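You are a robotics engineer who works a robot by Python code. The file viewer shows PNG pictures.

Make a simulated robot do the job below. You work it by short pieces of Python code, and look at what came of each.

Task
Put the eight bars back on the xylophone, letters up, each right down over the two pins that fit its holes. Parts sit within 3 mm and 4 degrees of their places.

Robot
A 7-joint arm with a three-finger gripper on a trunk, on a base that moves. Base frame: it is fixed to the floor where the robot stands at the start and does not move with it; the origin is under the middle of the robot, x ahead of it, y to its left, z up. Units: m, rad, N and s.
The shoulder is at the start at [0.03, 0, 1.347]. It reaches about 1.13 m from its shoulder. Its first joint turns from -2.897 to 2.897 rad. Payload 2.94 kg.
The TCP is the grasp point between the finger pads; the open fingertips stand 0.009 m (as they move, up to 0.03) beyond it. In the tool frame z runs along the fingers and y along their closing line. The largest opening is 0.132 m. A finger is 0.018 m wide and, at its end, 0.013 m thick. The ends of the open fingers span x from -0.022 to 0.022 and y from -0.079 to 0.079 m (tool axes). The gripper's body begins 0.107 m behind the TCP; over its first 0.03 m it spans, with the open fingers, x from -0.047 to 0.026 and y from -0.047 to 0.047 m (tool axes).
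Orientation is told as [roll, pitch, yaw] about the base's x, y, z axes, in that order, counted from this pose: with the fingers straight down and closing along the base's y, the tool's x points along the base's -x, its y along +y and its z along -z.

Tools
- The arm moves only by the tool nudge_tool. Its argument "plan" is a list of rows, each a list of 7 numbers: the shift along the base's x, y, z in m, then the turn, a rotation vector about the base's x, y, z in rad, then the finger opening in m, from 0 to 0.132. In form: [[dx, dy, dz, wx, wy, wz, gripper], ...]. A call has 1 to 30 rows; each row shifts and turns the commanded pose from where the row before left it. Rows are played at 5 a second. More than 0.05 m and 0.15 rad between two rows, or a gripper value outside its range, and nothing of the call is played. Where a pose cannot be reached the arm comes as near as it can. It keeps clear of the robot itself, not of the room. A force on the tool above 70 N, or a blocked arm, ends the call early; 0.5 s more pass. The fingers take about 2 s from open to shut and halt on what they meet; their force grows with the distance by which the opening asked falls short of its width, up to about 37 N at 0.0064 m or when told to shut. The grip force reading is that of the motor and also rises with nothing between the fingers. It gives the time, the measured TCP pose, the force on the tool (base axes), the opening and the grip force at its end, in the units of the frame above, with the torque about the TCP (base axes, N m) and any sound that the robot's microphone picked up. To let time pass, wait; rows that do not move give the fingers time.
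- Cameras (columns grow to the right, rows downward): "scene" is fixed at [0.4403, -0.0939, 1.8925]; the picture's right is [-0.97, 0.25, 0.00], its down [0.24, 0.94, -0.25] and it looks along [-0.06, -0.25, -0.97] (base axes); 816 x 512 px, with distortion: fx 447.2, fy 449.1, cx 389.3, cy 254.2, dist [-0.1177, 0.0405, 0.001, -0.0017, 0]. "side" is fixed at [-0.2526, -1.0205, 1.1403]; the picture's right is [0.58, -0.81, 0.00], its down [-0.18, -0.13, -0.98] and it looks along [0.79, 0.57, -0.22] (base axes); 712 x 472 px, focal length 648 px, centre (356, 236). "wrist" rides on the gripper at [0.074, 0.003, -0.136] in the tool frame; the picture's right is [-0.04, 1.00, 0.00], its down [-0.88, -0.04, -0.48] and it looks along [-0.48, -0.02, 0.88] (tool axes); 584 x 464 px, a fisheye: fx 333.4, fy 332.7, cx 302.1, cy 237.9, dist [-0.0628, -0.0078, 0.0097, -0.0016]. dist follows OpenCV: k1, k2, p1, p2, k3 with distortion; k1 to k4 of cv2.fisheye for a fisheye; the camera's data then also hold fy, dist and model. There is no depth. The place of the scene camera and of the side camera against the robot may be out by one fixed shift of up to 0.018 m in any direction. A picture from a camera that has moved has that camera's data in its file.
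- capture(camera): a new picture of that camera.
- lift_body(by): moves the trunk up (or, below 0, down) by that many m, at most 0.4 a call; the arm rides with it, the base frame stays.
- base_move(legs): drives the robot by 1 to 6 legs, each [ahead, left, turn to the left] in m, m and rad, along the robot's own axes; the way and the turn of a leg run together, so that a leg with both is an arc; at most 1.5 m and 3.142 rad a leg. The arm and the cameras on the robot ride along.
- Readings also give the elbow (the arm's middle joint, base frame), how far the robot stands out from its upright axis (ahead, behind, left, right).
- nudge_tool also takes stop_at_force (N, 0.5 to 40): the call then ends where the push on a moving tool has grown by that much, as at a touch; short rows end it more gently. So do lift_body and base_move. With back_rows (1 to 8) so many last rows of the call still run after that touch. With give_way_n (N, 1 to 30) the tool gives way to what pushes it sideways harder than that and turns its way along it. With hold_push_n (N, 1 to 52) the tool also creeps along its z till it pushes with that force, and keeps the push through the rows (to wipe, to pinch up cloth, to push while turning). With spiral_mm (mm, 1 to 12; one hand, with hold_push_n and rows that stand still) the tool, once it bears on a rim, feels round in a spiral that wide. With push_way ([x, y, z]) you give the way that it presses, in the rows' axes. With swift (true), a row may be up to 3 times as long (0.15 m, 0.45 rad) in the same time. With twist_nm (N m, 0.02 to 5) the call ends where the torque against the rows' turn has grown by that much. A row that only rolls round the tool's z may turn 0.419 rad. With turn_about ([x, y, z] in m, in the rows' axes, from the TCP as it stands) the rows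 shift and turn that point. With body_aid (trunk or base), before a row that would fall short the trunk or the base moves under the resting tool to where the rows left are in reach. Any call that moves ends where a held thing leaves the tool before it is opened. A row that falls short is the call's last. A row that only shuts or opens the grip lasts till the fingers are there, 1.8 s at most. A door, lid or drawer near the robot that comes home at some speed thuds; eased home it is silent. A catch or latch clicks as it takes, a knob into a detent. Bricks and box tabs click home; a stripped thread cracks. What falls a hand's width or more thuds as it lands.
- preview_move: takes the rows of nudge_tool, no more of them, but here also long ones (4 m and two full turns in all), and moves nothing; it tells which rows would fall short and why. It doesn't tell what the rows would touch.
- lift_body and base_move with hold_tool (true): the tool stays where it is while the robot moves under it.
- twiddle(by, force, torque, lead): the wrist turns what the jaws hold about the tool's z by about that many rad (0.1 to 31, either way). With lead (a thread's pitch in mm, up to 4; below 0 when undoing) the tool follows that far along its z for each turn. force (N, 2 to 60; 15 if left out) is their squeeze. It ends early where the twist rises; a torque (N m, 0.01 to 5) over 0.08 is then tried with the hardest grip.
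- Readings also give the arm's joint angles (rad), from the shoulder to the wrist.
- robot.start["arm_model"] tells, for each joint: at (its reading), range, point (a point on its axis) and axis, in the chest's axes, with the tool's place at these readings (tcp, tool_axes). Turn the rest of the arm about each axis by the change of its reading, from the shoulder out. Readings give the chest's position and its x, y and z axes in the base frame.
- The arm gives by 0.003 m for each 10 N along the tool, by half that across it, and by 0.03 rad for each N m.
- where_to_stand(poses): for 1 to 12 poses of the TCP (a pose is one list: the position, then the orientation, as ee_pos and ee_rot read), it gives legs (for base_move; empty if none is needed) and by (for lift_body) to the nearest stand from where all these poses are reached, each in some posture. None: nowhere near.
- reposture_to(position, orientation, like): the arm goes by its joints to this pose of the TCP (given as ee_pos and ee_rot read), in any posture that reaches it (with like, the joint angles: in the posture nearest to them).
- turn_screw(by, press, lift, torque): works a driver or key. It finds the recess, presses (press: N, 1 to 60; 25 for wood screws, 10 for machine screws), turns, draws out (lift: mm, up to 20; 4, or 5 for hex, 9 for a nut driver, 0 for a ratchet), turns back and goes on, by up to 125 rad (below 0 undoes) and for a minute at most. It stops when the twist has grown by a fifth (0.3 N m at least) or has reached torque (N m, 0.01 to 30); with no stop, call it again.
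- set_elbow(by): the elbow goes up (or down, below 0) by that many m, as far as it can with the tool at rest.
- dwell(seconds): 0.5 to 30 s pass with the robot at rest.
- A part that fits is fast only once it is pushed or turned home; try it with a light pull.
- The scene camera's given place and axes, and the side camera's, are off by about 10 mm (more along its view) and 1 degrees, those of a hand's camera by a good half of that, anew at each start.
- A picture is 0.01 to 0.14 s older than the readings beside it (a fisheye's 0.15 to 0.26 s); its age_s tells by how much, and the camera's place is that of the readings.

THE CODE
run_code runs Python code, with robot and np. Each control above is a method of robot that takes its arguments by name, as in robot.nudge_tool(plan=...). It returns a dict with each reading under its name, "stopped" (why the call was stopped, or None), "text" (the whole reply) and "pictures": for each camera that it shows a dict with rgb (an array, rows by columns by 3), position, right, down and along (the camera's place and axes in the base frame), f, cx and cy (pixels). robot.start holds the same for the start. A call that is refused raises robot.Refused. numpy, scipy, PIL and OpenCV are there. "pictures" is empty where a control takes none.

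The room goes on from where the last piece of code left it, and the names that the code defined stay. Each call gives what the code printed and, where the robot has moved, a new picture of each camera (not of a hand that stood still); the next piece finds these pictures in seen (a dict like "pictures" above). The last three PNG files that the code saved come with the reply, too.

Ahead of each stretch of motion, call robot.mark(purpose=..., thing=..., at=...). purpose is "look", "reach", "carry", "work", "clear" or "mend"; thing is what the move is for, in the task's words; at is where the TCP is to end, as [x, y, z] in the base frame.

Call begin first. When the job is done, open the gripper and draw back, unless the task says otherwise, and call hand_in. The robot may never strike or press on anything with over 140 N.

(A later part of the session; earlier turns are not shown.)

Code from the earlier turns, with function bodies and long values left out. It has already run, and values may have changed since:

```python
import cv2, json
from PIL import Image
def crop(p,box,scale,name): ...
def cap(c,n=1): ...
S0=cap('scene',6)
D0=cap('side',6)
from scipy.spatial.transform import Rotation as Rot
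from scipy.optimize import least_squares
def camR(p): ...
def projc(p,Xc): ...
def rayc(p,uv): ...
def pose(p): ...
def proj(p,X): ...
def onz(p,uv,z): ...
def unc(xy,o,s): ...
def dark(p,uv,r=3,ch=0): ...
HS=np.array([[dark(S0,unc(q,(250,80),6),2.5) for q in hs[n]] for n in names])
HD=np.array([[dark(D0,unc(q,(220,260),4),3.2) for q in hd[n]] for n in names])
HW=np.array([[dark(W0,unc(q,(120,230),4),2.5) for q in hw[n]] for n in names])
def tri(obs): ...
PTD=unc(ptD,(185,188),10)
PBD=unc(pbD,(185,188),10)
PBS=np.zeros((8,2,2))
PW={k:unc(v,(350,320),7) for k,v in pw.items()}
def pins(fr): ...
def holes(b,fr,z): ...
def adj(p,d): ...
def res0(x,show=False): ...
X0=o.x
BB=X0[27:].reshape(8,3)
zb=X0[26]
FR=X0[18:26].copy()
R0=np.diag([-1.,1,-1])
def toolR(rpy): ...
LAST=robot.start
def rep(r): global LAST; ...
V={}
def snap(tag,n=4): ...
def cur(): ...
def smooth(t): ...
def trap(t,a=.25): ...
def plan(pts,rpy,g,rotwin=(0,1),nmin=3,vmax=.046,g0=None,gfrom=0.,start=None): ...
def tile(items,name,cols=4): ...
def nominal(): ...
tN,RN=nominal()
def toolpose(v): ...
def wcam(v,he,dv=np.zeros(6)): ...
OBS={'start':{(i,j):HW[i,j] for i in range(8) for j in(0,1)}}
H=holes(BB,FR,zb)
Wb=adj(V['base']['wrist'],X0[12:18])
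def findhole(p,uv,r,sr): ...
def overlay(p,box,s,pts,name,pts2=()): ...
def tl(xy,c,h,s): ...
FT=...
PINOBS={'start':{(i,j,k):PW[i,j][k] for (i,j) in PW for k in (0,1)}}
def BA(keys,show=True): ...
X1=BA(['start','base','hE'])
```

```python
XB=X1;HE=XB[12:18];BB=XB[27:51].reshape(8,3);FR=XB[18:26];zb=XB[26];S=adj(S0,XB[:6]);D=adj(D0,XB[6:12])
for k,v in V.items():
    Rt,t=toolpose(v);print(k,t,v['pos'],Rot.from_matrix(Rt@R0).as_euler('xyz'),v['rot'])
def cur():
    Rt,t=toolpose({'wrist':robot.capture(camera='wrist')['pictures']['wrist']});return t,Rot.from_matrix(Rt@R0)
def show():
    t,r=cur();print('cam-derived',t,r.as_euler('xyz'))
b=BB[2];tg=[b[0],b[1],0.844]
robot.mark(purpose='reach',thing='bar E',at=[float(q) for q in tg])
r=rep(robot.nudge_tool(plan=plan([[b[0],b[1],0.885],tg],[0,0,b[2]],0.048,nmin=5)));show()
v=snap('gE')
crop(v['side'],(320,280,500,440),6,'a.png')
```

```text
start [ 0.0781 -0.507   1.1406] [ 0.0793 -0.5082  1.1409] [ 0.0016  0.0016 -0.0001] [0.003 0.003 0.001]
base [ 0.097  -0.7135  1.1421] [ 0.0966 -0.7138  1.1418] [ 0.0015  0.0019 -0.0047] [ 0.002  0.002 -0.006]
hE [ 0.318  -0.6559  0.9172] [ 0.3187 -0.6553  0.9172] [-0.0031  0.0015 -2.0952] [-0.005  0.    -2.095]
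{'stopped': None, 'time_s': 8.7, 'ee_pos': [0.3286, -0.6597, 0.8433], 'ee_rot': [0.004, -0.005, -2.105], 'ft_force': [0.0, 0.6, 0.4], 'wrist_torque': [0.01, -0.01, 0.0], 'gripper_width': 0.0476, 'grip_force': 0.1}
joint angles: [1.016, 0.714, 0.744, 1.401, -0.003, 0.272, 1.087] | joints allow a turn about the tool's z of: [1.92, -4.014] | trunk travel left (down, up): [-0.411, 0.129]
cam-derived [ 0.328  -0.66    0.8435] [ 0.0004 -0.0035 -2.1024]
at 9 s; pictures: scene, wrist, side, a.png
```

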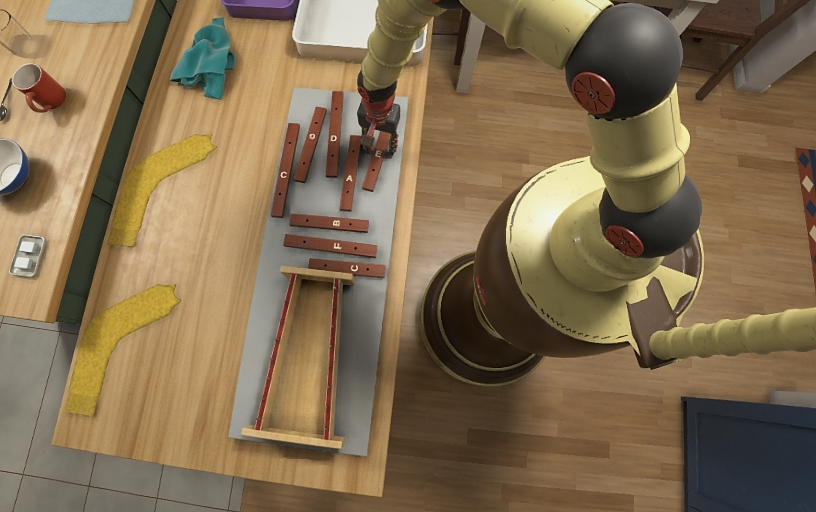

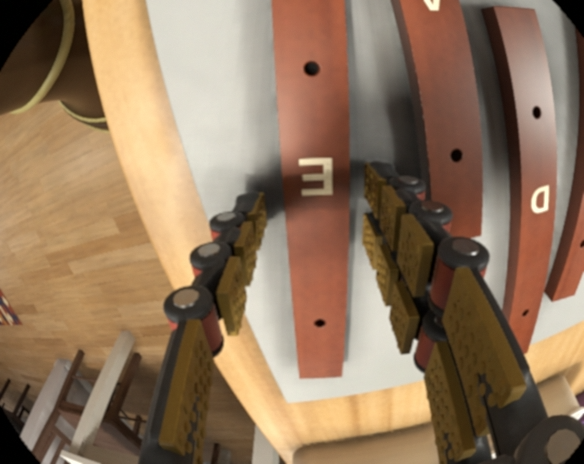

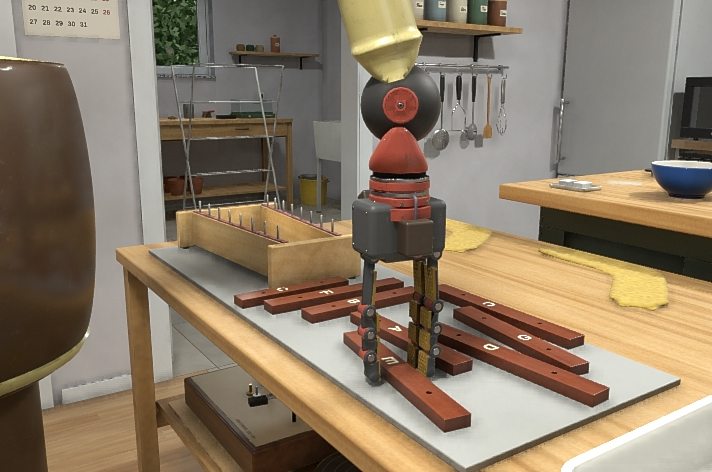

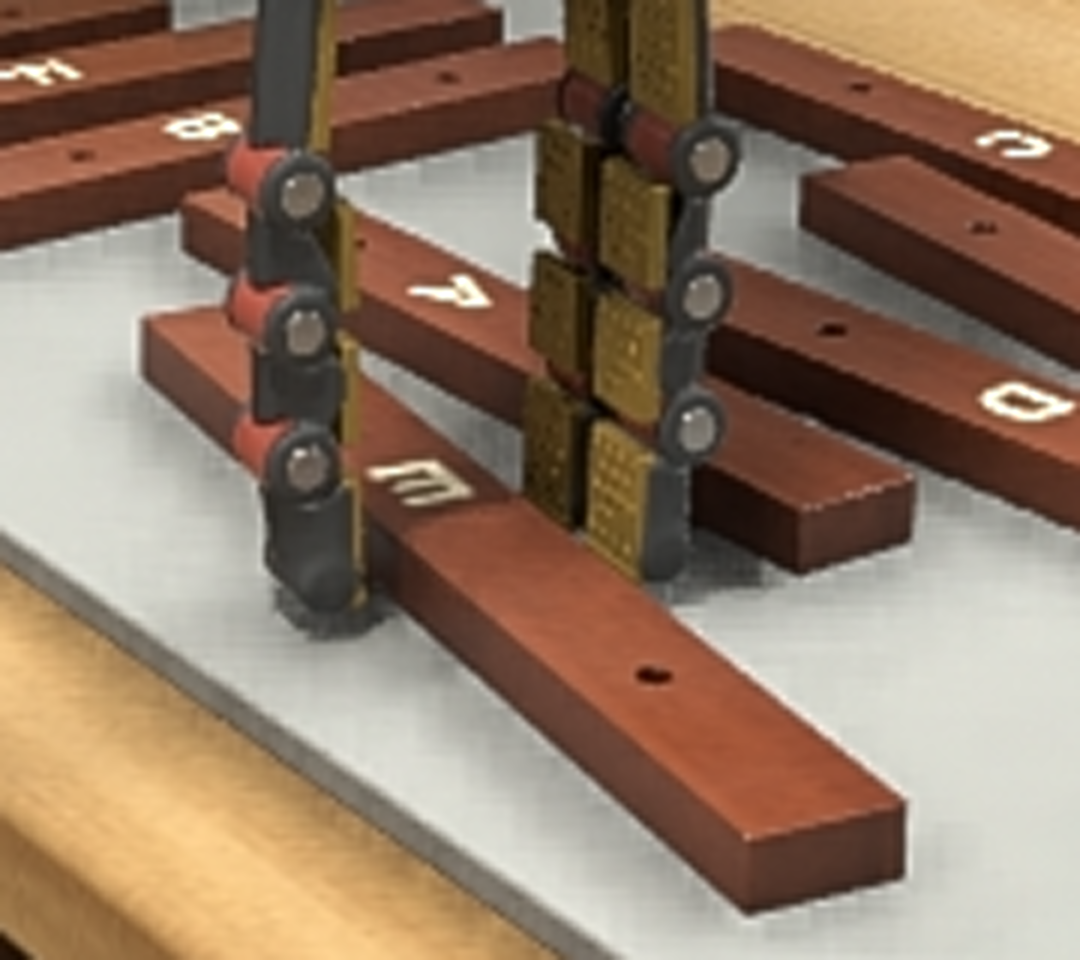

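```python
def hole_c(p,uv,r):
    # centre of the hole's rim, by the half-level edge along rays and an ellipse
    from scipy.ndimage import map_coordinates
    f=p['f32'];im=f[...,0]-0.5*(f[...,1]+f[...,2])*0.9;c=np.array(uv,float)
    for it in range(3):
        pts=[];rr=np.arange(0,r+3,.1)
        for a in np.linspace(0,2*np.pi,36,endpoint=False):
            d=np.array([np.cos(a),np.sin(a)]);pr=map_coordinates(im,[c[1]+rr*d[1],c[0]+rr*d[0]],order=1)
            hi=np.median(pr[-25:]);lo=pr.min();th=(hi+lo)/2;k=np.where(pr<th)[0]
            if len(k) and k[-1]<len(rr)-1: pts.append(c+d*(rr[k[-1]]+.05))
        e=cv2.fitEllipse(np.array(pts,np.float32));c=np.array(e[0])
    return c,e[1]
def addobs(tag,ids):
    w=wcam(V[tag],HE);H=holes(BB,FR,zb);OBS[tag]={}
    for q in ids:
        u=proj(w,H[q])[0];r=333*.003/np.linalg.norm(H[q]-w['t'])+2.5
        c=findhole(w,u,r,5);c2,sz=hole_c(w,c,r);OBS[tag][q]=c;print(q,c-u,c2-c,np.array(sz)*np.linalg.norm(H[q]-w['t'])/333)
addobs('gE',[(2,0),(2,1),(5,1),(1,0),(1,1)])
XB=BA(['start','base','hE','gE'])
def useBA():
    global HE,BB,FR,zb,S,D
    HE=XB[12:18];BB=XB[27:51].reshape(8,3);FR=XB[18:26];zb=XB[26];S=adj(S0,XB[:6]);D=adj(D0,XB[6:12])
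useBA()
GR=0.022
r=rep(robot.nudge_tool(plan=[[0,0,0,0,0,0,GR]]));show()
v=snap('cE')
crop(v['side'],(320,280,500,440),6,'a.png')
```

```text
(2, 0) [-3.6307 -0.6747] [ 0.1485 -0.2801] [0.0056 0.006 ]
(2, 1) [-2.1579  0.5059] [0.0551 0.068 ] [0.0042 0.0055]
(5, 1) [-1.6548 -0.4949] [-0.0177  0.0753] [0.0053 0.006 ]
(1, 0) [-0.7853 -1.2165] [-0.2026 -0.095 ] [0.0042 0.0062]
(1, 1) [-0.5304  0.4186] [-0.1112  0.1531] [0.0033 0.0059]
{'hs': 0.51, 'hd': 0.74, 'ptd': 0.51, 'pbd': 0.38, 'pbs': 0.41, 'start': 0.69, 'pstart': 0.52, 'base': 0.72, 'hE': 0.31, 'gE': 0.28, 'ft': 0.76}
[[-0.0015 -0.001   0.0043 -0.0023 -0.0096 -0.0029]
 [ 0.0024  0.0017 -0.0157 -0.0028 -0.0031 -0.0015]
 [-0.0083 -0.0062  0.0157  0.0022 -0.0102  0.0032]]
sd he [0.0003 0.0003 0.0011 0.0012 0.0013 0.0017]
frame [ 0.6793 -0.0426 -0.3657  0.0432  0.1492  0.0063  0.8873  0.911 ] [0.0018 0.0018 0.0024 0.0002 0.0004 0.     0.0012 0.0011] zbar 0.8233052215530348 0.0011436644031861442 tips [ 0.007   0.0279 -0.0008 -0.0005]
[[ 0.5884 -0.6699 -1.9362]
 [ 0.4383 -0.7404 -1.8566]
 [ 0.3285 -0.6622 -2.1027]
 [ 0.5174 -0.4326 -0.3838]
 [ 0.5084 -0.7253  1.0989]
 [ 0.4221 -0.6152 -1.9286]
 [ 0.5077 -0.4917 -0.3474]
 [ 0.4901 -0.3662 -0.3475]]
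[[ 0.001   0.0001  0.0019  0.0004  0.0001  0.0009]
 [ 0.0002  0.0002  0.0004  0.0005  0.0016  0.0003]
 [-0.0009  0.0004 -0.0003 -0.001   0.0018  0.0008]
 [ 0.0005 -0.0006 -0.0003 -0.0001  0.0006 -0.0009]]
{'stopped': None, 'time_s': 10.3, 'ee_pos': [0.329, -0.6602, 0.8434], 'ee_rot': [0.004, -0.005, -2.105], 'ft_force': [0.0, 0.2, 0.6], 'wrist_torque': [-0.24, 0.16, -0.07], 'gripper_width': 0.0299, 'grip_force': 36.0}
mean force: [-0.11, -0.08, 0.47] | joint angles: [1.016, 0.716, 0.742, 1.4, -0.003, 0.274, 1.087] | joints allow a turn about the tool's z of: [1.92, -4.014] | trunk travel left (down, up): [-0.411, 0.129]
cam-derived [ 0.3286 -0.6622  0.844 ] [ 0.0036 -0.0042 -2.1043]
at 10 s; pictures: scene, wrist, side, a.png
```

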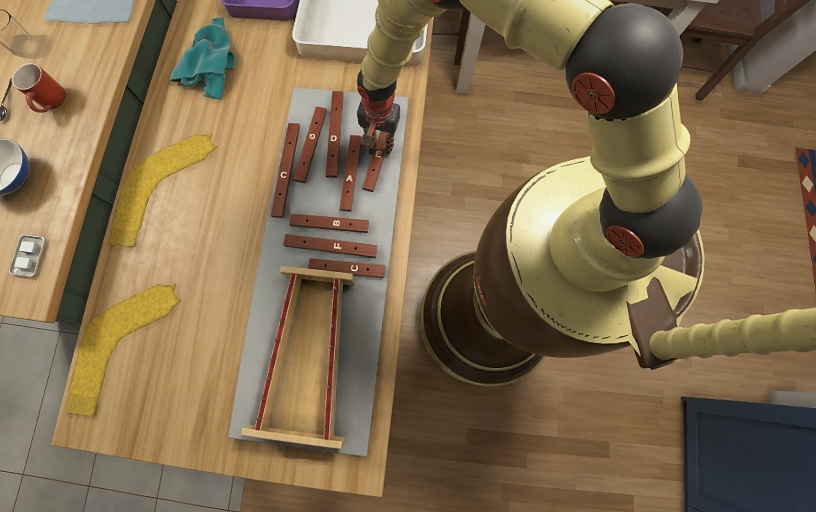

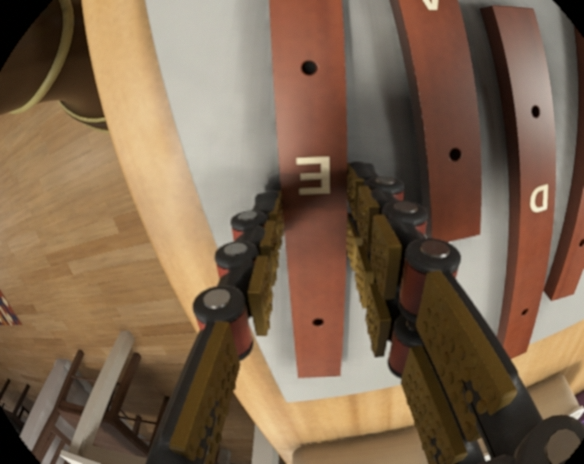

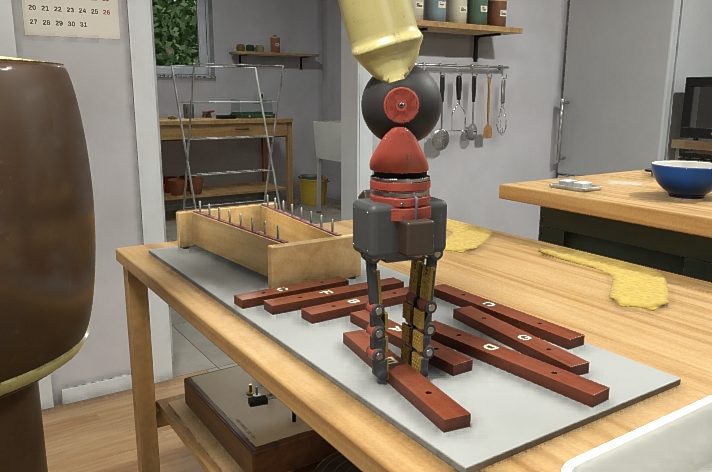

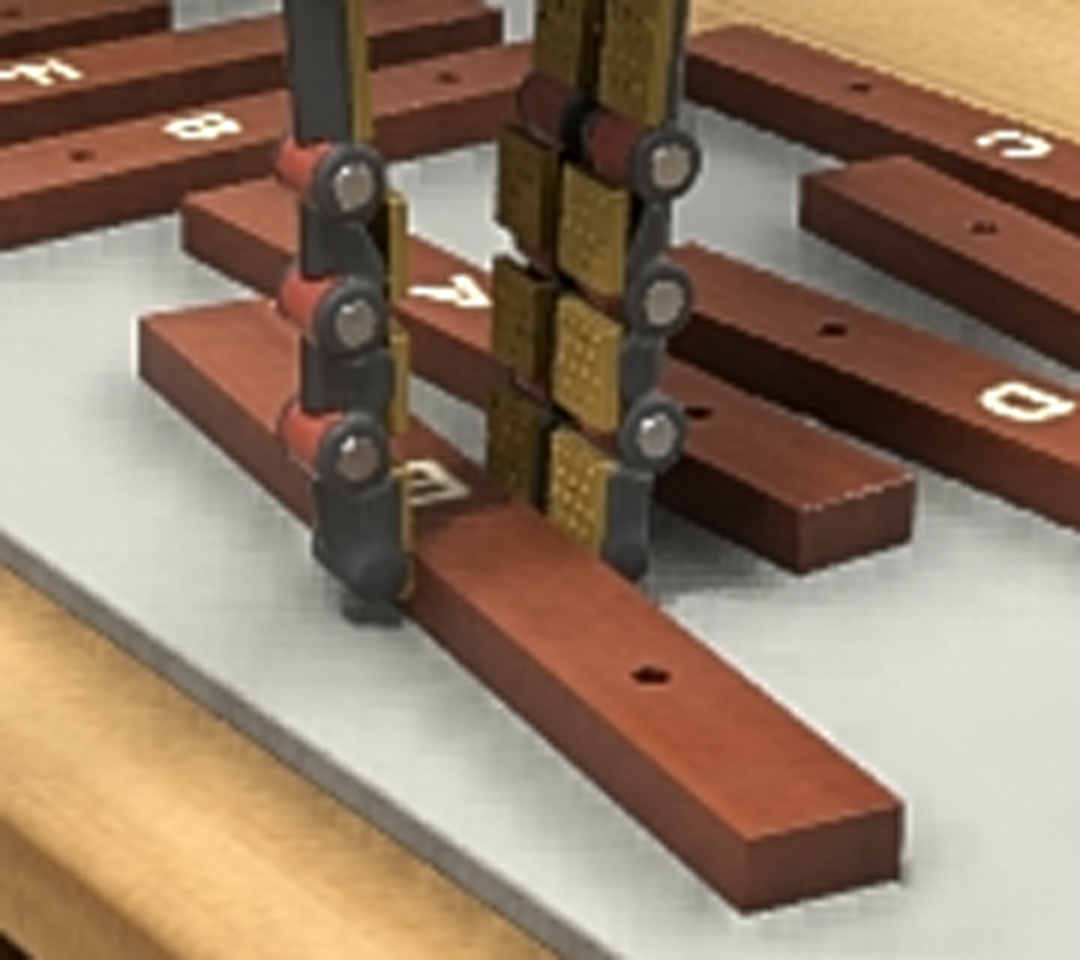

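```python
tN,RN=nominal()
def toolpose(v):
    Rc=camR(v['wrist'])@RN.T;tc=v['wrist']['position']-Rc@tN
    return Rot.from_matrix([Rc,toolR(v['rot'])]).mean(weights=[.4,.6]).as_matrix(),.2*tc+.8*v['pos']
def cur():
    Rt,t=toolpose({'wrist':robot.capture(camera='wrist')['pictures']['wrist'],'pos':np.array(LAST['ee_pos']),'rot':LAST['ee_rot']});return t,Rot.from_matrix(Rt@R0)
XB=BA(['start','base','hE','gE']);useBA()
def carry(i,zh=0.953,off=(0,0)):
    p,_=cur();c=pins(FR)[i,:,1].mean(0);c[:2]+=off
    pl=plan([[p[0],p[1],0.995],[c[0],c[1],1.01],[c[0],c[1],zh]],[0,0,FR[2]],GR,rotwin=(.15,.92),nmin=10)
    return pl,c
pl,c=carry(2)
print(len(pl),robot.preview_move(plan=pl)['text']);print(cur()[0]+np.cumsum(np.array(pl)[:,:3],0))
robot.mark(purpose='carry',thing='bar E',at=[float(c[0]),float(c[1]),0.922])
r=rep(robot.nudge_tool(plan=pl));show()
v=snap('pE')
crop(v['side'],(160,150,360,280),7,'a.png');crop(v['wrist'],(0,0,584,464),2.5,'b.png')
```

```text
{'hs': 0.51, 'hd': 0.73, 'ptd': 0.51, 'pbd': 0.38, 'pbs': 0.4, 'start': 0.7, 'pstart': 0.53, 'base': 0.72, 'hE': 0.29, 'gE': 0.33, 'ft': 0.77}
[[-0.0006 -0.0004  0.0049 -0.0023 -0.0095 -0.0033]
 [ 0.0022  0.0017 -0.0158 -0.0027 -0.0031 -0.0019]
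 [-0.008  -0.0061  0.0157  0.002  -0.0104  0.0035]]
sd he [0.0003 0.0003 0.0011 0.0012 0.0013 0.0017]
frame [ 0.6802 -0.0421 -0.3661  0.0433  0.1494  0.0064  0.8871  0.9108] [0.0018 0.0018 0.0024 0.0002 0.0004 0.     0.0012 0.0011] zbar 0.8230064018469635 0.0011436042313923715 tips [ 0.007   0.028  -0.0008 -0.0005]
[[ 0.589  -0.6698 -1.9367]
 [ 0.4387 -0.7404 -1.8569]
 [ 0.3289 -0.6621 -2.1032]
 [ 0.5181 -0.4323 -0.3841]
 [ 0.5089 -0.7253  1.0986]
 [ 0.4226 -0.615  -1.929 ]
 [ 0.5083 -0.4915 -0.3477]
 [ 0.4907 -0.3659 -0.3479]]
[[ 0.0003  0.0012  0.0016  0.0001 -0.0009  0.    ]
 [ 0.0006  0.0005  0.0006  0.0007  0.0012  0.0008]
 [-0.001   0.0001 -0.0004 -0.0012  0.0008  0.0001]
 [ 0.0004 -0.0007 -0.0004  0.0009  0.0017  0.0001]]
21 every row is in reach
[[ 0.329  -0.6605  0.8478]
 [ 0.3295 -0.6596  0.8608]
 [ 0.3319 -0.6556  0.882 ]
 [ 0.3386 -0.6443  0.9093]
 [ 0.3521 -0.6217  0.9379]
 [ 0.3718 -0.5887  0.9617]
 [ 0.3935 -0.5522  0.9778]
 [ 0.4162 -0.5142  0.9887]
 [ 0.4392 -0.4755  0.9958]
 [ 0.4624 -0.4366  1.0001]
 [ 0.4857 -0.3975  1.0023]
 [ 0.509  -0.3583  1.0032]
 [ 0.5323 -0.3192  1.0033]
 [ 0.5556 -0.2801  1.0025]
 [ 0.5789 -0.241   1.0002]
 [ 0.602  -0.2022  0.9959]
 [ 0.6217 -0.1692  0.9892]
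 [ 0.6365 -0.1444  0.9801]
 [ 0.6457 -0.1288  0.9685]
 [ 0.649  -0.1233  0.9573]
 [ 0.6493 -0.1229  0.953 ]]
{'stopped': None, 'time_s': 15.6, 'ee_pos': [0.6509, -0.1229, 0.9534], 'ee_rot': [0.002, 0.005, -0.369], 'ft_force': [0.0, 0.3, -0.8], 'wrist_torque': [0.02, -0.01, 0.02], 'gripper_width': 0.0299, 'grip_force': 36.1}
joint angles: [-0.136, 0.625, 0.62, 1.368, 0.01, 0.529, 0.492] | joints allow a turn about the tool's z of: [2.443, -3.491] | trunk travel left (down, up): [-0.411, 0.129]
cam-derived [ 0.6507 -0.1232  0.9533] [ 0.0021  0.0055 -0.3694]
at 16 s; pictures: scene, wrist, side, a.png, b.png
```

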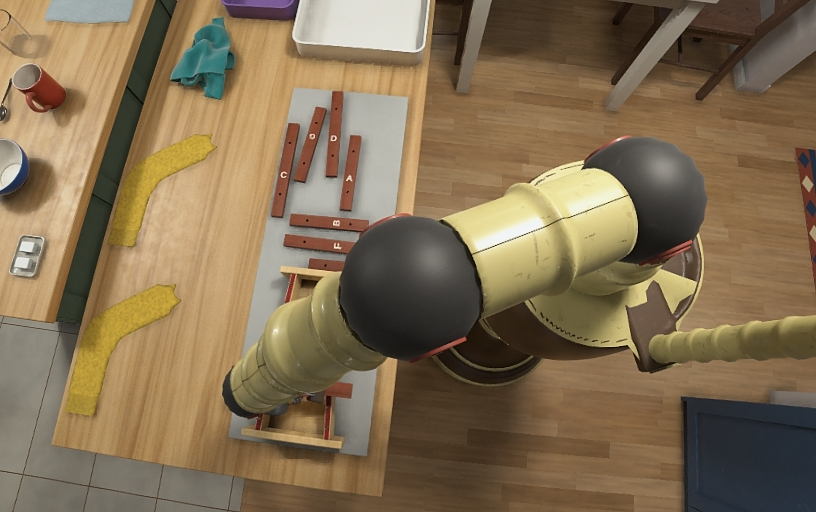

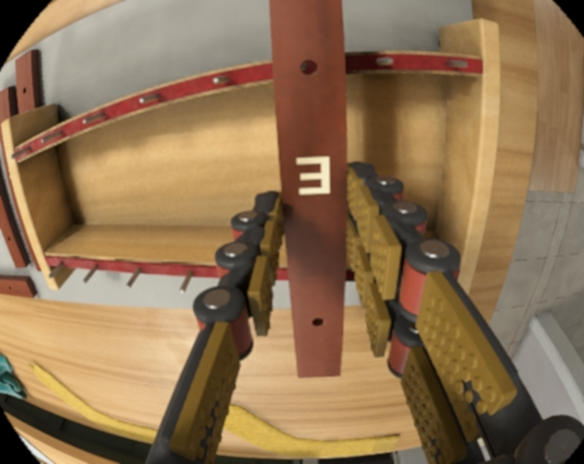

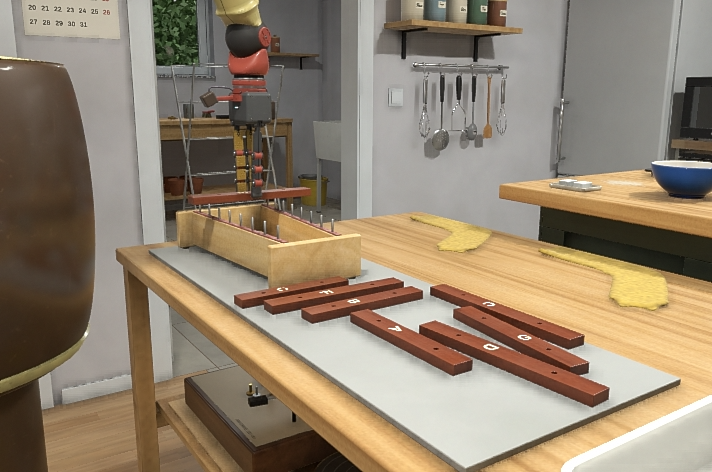

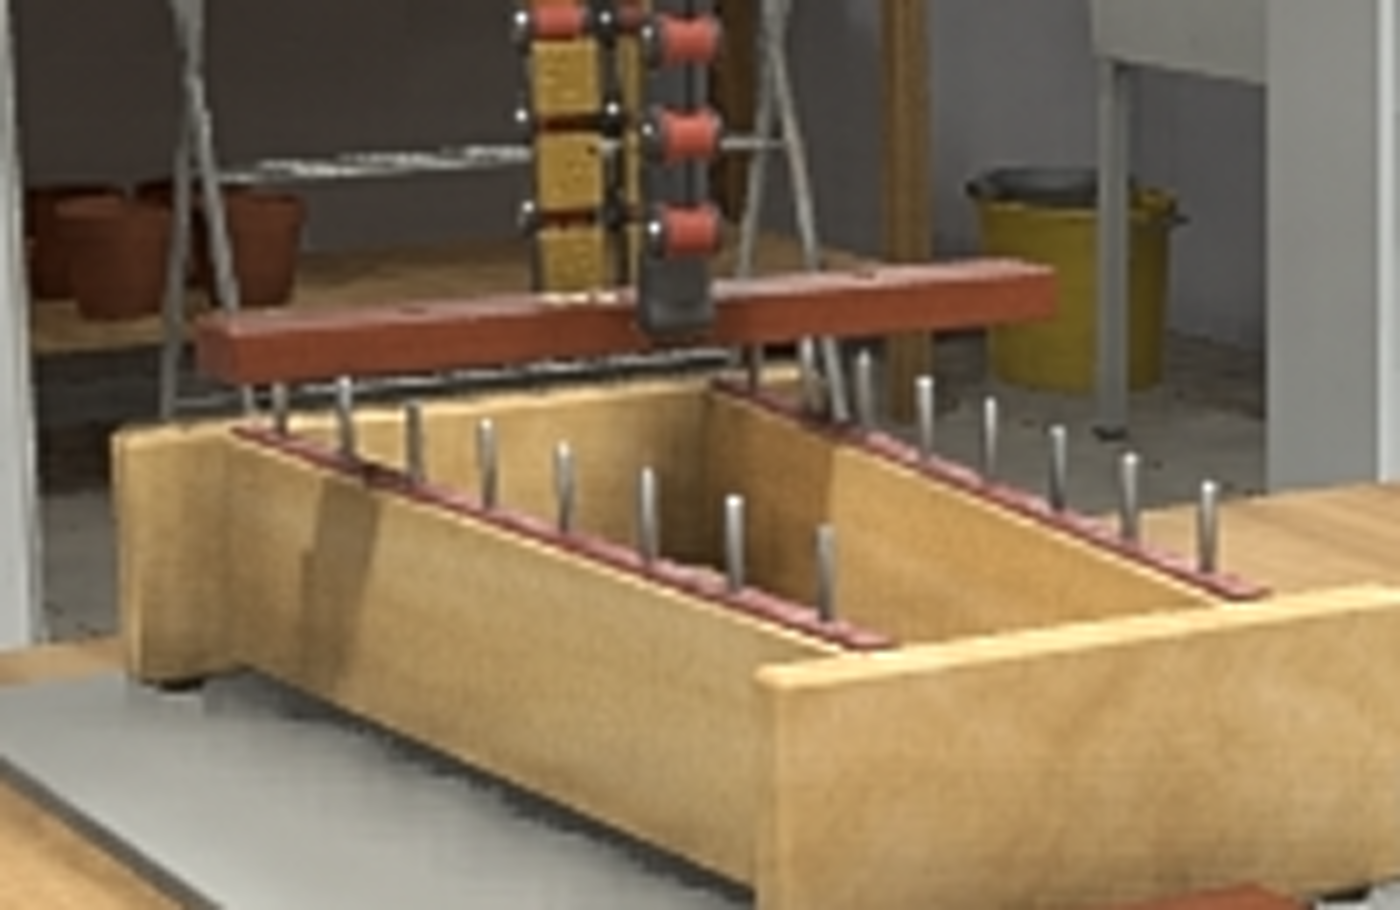

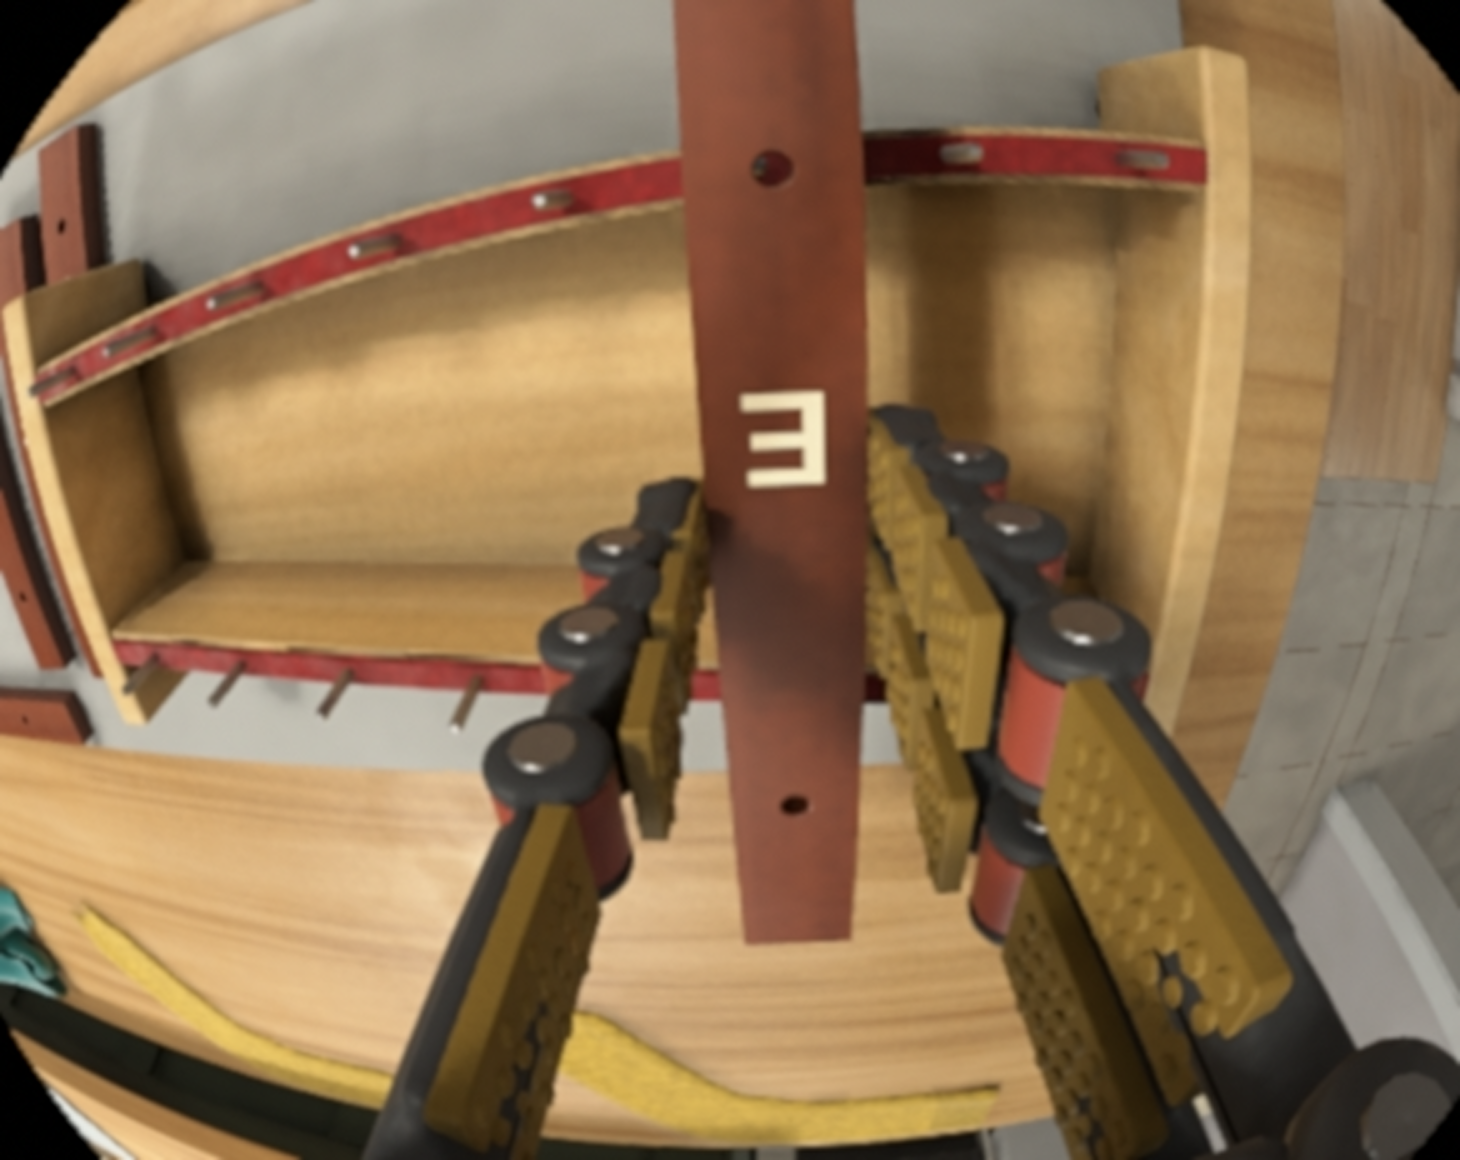

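```python
v=V['pE'];w=wcam(v,HE);Pn=pins(FR)
ids=[(i,0) for i in range(8)]+[(i,1) for i in (4,5,6,7)]
cs=[np.round(proj(w,Pn[q].mean(0))[0]).astype(int) for q in ids]
tile([(w,c,16,12) for c in cs],'a.png',4);print(cs)
```

```text
[array([460,  63]), array([388,  60]), array([306,  65]), array([224,  78]), array([152,  96]), array([ 95, 116]), array([ 53, 135]), array([ 21, 152]), array([189, 280]), array([135, 277]), array([ 91, 273]), array([ 56, 269])]
at 16 s; pictures: a.png
```

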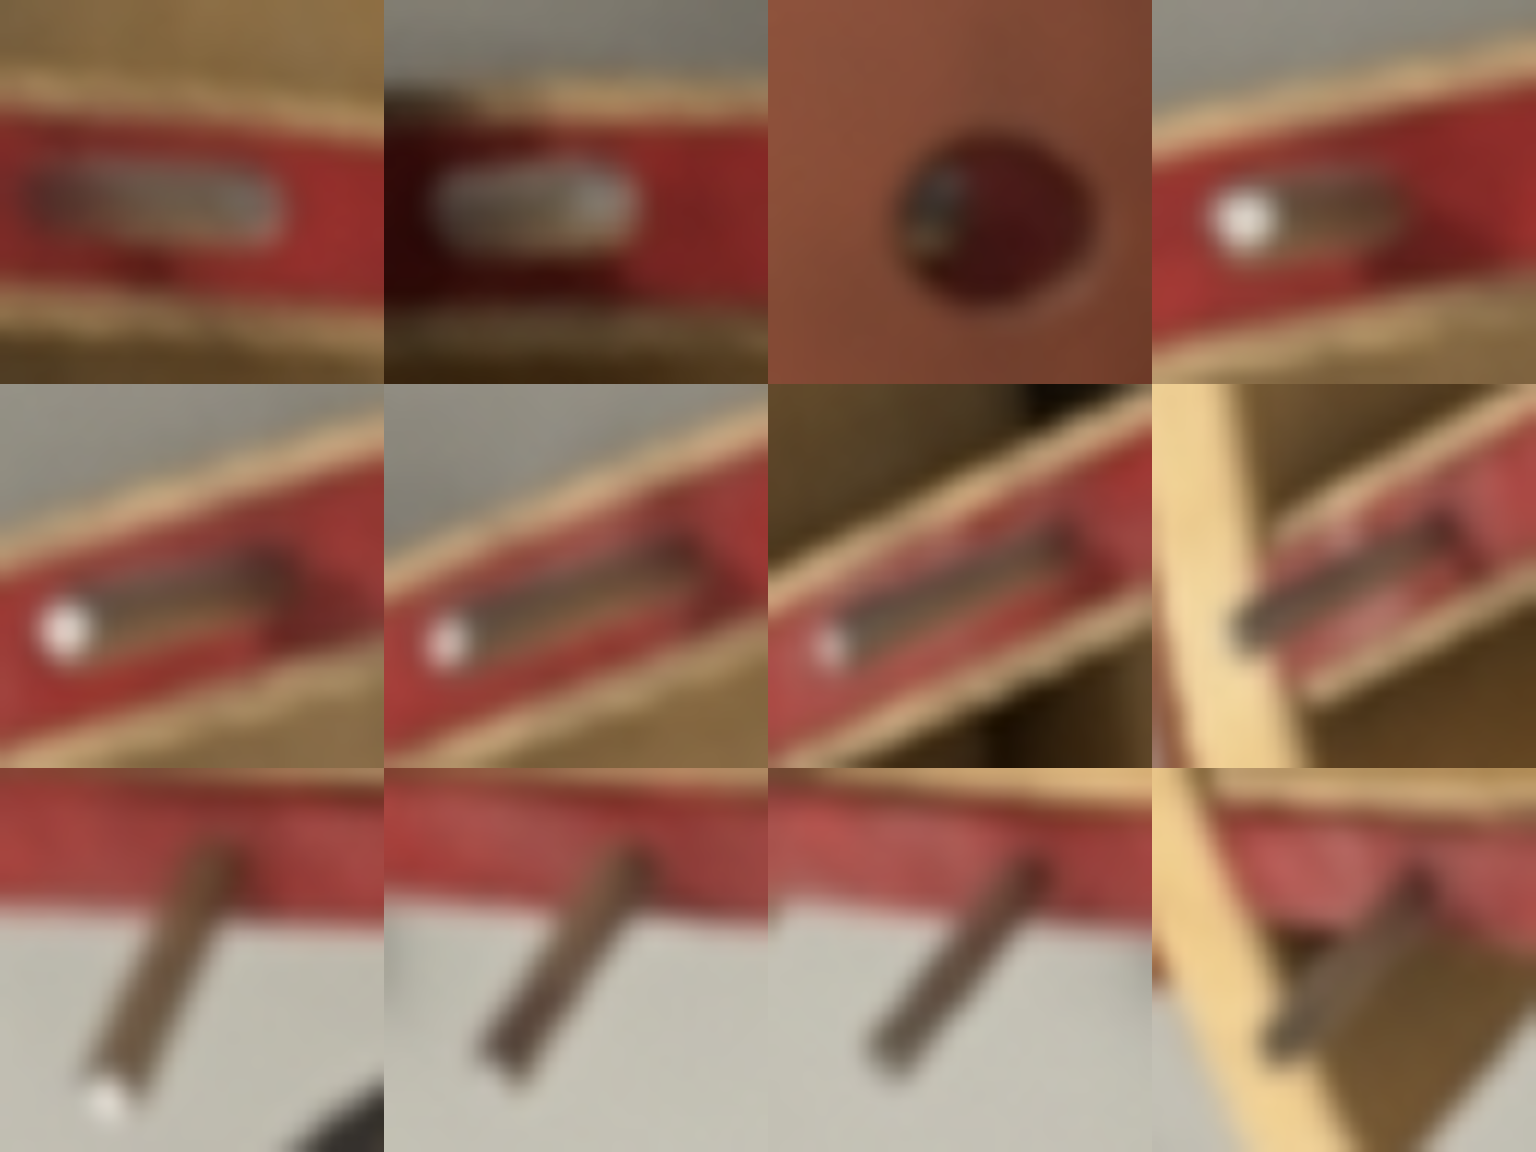

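```python
pk={0:((241,207),(68,199)),1:((592,205),(470,212)),3:((1250,220),(1366,207)),4:((72,629),(262,582)),5:((458,640),(675,566)),6:((843,641),(1053,548)),7:((1254,629),(1440,535)),8:((115,1085),(217,868)),9:((508,1058),(627,868)),10:((893,1053),(1027,875)),11:((1284,1042),(1420,885))}
PINOBS['pE']={}
for k,(t,b) in pk.items():
    q=ids[k];top=Pn[q][1];d=proj(w,top)[0]-proj(w,top-[0,0,.0015])[0]
    PINOBS['pE'][q+(1,)]=tl(t,cs[k],16,12)+d;PINOBS['pE'][q+(0,)]=tl(b,cs[k],16,12)
OBS['pE']={(7,0):findhole(w,unc((62,226),(0,0),2.5),4.5,2),(6,1):findhole(w,unc((23,597),(0,0),2.5),3.5,2),(0,0):findhole(w,unc((25,720),(0,0),2.5),2.5,2)}
print({q:(proj(w,holes(BB,FR,zb)[q]),u) for q,u in OBS['pE'].items()},proj(w,holes(BB,FR,zb)[3,1]))
OBS['pE'].pop((6,1));OBS['pE'].pop((0,0))
KEYS=['start','base','hE','gE','pE'];XB=BA(KEYS);useBA()
def rim(p,uv,r):
    from scipy.ndimage import map_coordinates
    im=p['f32'][...,0];c=np.array(uv,float)
    for it in range(3):
        pts=[];rr=np.arange(r*.45,r+2.5,.1)
        for a in np.linspace(0,2*np.pi,36,endpoint=False):
            d=np.array([np.cos(a),np.sin(a)]);pr=map_coordinates(im,[c[1]+rr*d[1],c[0]+rr*d[0]],order=3,prefilter=False)
            pts.append(c+d*(rr[np.diff(pr).argmax()]+.05))
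        e=cv2.fitEllipse(np.array(pts,np.float32));c=np.array(e[0])
    return c,e[1]
def held(v,i,w,guess=None,verbose=True):
    s=FR[4]-FR[5]*i;uv=[]
    for j in (0,1):
        X=w['tt']+w['Rt']@[(.5-j)*s+(guess or 0),0,.0205];u=proj(w,X)[0];r=333*.0031/np.linalg.norm(X-w['t'])
        c=findhole(w,u,r+2.5,9);c2,sz=rim(w,c,r);uv.append(c2)
        if verbose: print('hole',j,c,c2,np.round(sz,1))
    d=rayc(w,uv)@w['R'].T@w['Rt'];o=w['Rt'].T@(w['t']-w['tt']);e=d/d[:,2:]
    h=s/np.linalg.norm(e[0]-e[1]);return o+e*h
w=wcam(v,HE,XB[-6:]);T=held(v,2,w);print('in tool',T,held(V['cE'],2,wcam(V['cE'],HE)))
def err(Hw,Pw):
    u=np.array([np.cos(FR[2]),np.sin(FR[2])]);M=np.array([u,[-u[1],u[0]]])
    print('pin-hole (along,left) mm',((Pw-Hw)[:,:2]@M.T*1000).round(2).tolist(),'bar top z',Hw[:,2],'pin top',Pw[:,2])
    a=Hw[1]-Hw[0];b=Pw[1]-Pw[0];return (Pw-Hw).mean(0),np.arctan2(b[1],b[0])-np.arctan2(a[1],a[0])
print(err(w['tt']+T@w['Rt'].T,pins(FR)[2,:,1]))
print(proj(D,w['tt']+T@w['Rt'].T),unc([(412,309),(865,274)],(160,150),7))
```

```text
{(7, 0): (array([[24.6386, 89.4171]]), array([24.2002, 90.1524])), (6, 1): (array([[  9.1993, 238.5301]]), array([  8.6547, 238.3781])), (0, 0): (array([[ 10.336 , 288.2045]]), array([  9.5786, 287.6376]))} [[ 29.9582 234.6756]]
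{'hs': 0.51, 'hd': 0.73, 'ptd': 0.58, 'pbd': 0.48, 'pbs': 0.41, 'start': 0.69, 'pstart': 0.5, 'base': 0.74, 'hE': 0.31, 'gE': 0.32, 'pE': 0.07, 'ppE': 0.68, 'ft': 0.78}
[[-0.0005 -0.0015  0.0023 -0.0029 -0.0097 -0.0047]
 [ 0.0026  0.0029 -0.0159 -0.0029 -0.0029 -0.0034]
 [-0.0082 -0.0059  0.0159  0.0026 -0.0104  0.0045]]
sd he [0.0002 0.0002 0.001  0.0011 0.0012 0.0012]
frame [ 0.6799 -0.0445 -0.3669  0.0431  0.1491  0.0063  0.8874  0.9106] [0.0007 0.0007 0.0013 0.0001 0.0002 0.     0.0011 0.0011] zbar 0.8232045089738967 0.0010914156456264257 tips [ 0.007   0.0279 -0.0006 -0.0005]
[[ 0.5883 -0.6705 -1.9379]
 [ 0.4383 -0.7407 -1.8583]
 [ 0.3288 -0.6624 -2.1046]
 [ 0.5178 -0.4333 -0.3855]
 [ 0.5083 -0.7257  1.0974]
 [ 0.4223 -0.6155 -1.9302]
 [ 0.508  -0.4924 -0.3491]
 [ 0.4906 -0.367  -0.3493]]
[[ 0.0009  0.0011  0.0012  0.0004 -0.0008 -0.0006]
 [ 0.0008  0.0006  0.0003  0.001   0.0013  0.0004]
 [-0.0011 -0.0002 -0.0003 -0.0015  0.0004 -0.0003]
 [ 0.0002 -0.001  -0.0002  0.0007  0.0013 -0.0004]
 [-0.      0.0004  0.0001 -0.0012  0.0005  0.0007]]
hole 0 [308.3054  67.164 ] [308.2227  66.8263] [14.3 16.8]
hole 1 [317.1715 321.685 ] [317.4172 321.675 ] [ 6.9 10.7]
hole 0 [308.4348  67.6306] [308.7765  67.4273] [14.2 15.4]
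hole 1 [317.6544 321.7299] [317.5798 321.7563] [ 6.4 10.3]
in tool [[ 0.0676 -0.0002  0.0204]
 [-0.0688 -0.0003  0.0204]] [[ 0.0674  0.      0.0206]
 [-0.0691 -0.0002  0.0206]]
pin-hole (along,left) mm [[-1.27, -2.55], [-1.27, -2.19]] bar top z [0.9334 0.9327] pin top [0.9106 0.9106]
(array([-0.002 , -0.0018, -0.0224]), np.float64(0.002677064453780742))
[[218.2173 194.1991]
 [282.8172 189.0394]] [[218.4286 193.7143]
 [283.1429 188.7143]]
at 16 s; pictures: none, as the robot has not moved
```

```python
d=np.array([-.002,-.0018,-.007,0,-.002,.0027])
r=rep(robot.nudge_tool(plan=[[*map(float,d/2),GR]]*2));show()
v=snap('qE');w=wcam(v,HE);Pn=pins(FR)
cs=[np.round(proj(w,Pn[q].mean(0))[0]).astype(int) for q in ids]
tile([(w,c,16,12) for c in cs],'a.png',4)
```

```text
{'stopped': None, 'time_s': 16.4, 'ee_pos': [0.6495, -0.1267, 0.9459], 'ee_rot': [0.002, 0.005, -0.369], 'ft_force': [0.3, -0.5, -1.1], 'wrist_torque': [0.01, 0.01, -0.03], 'gripper_width': 0.0299, 'grip_force': 35.9}
joint angles: [-0.133, 0.634, 0.625, 1.365, 0.009, 0.518, 0.489] | joints allow a turn about the tool's z of: [2.443, -3.491] | trunk travel left (down, up): [-0.411, 0.129]
cam-derived [ 0.6492 -0.1267  0.9462] [ 0.0015  0.0056 -0.369 ]
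at 16 s; pictures: scene, wrist, side, a.png
```

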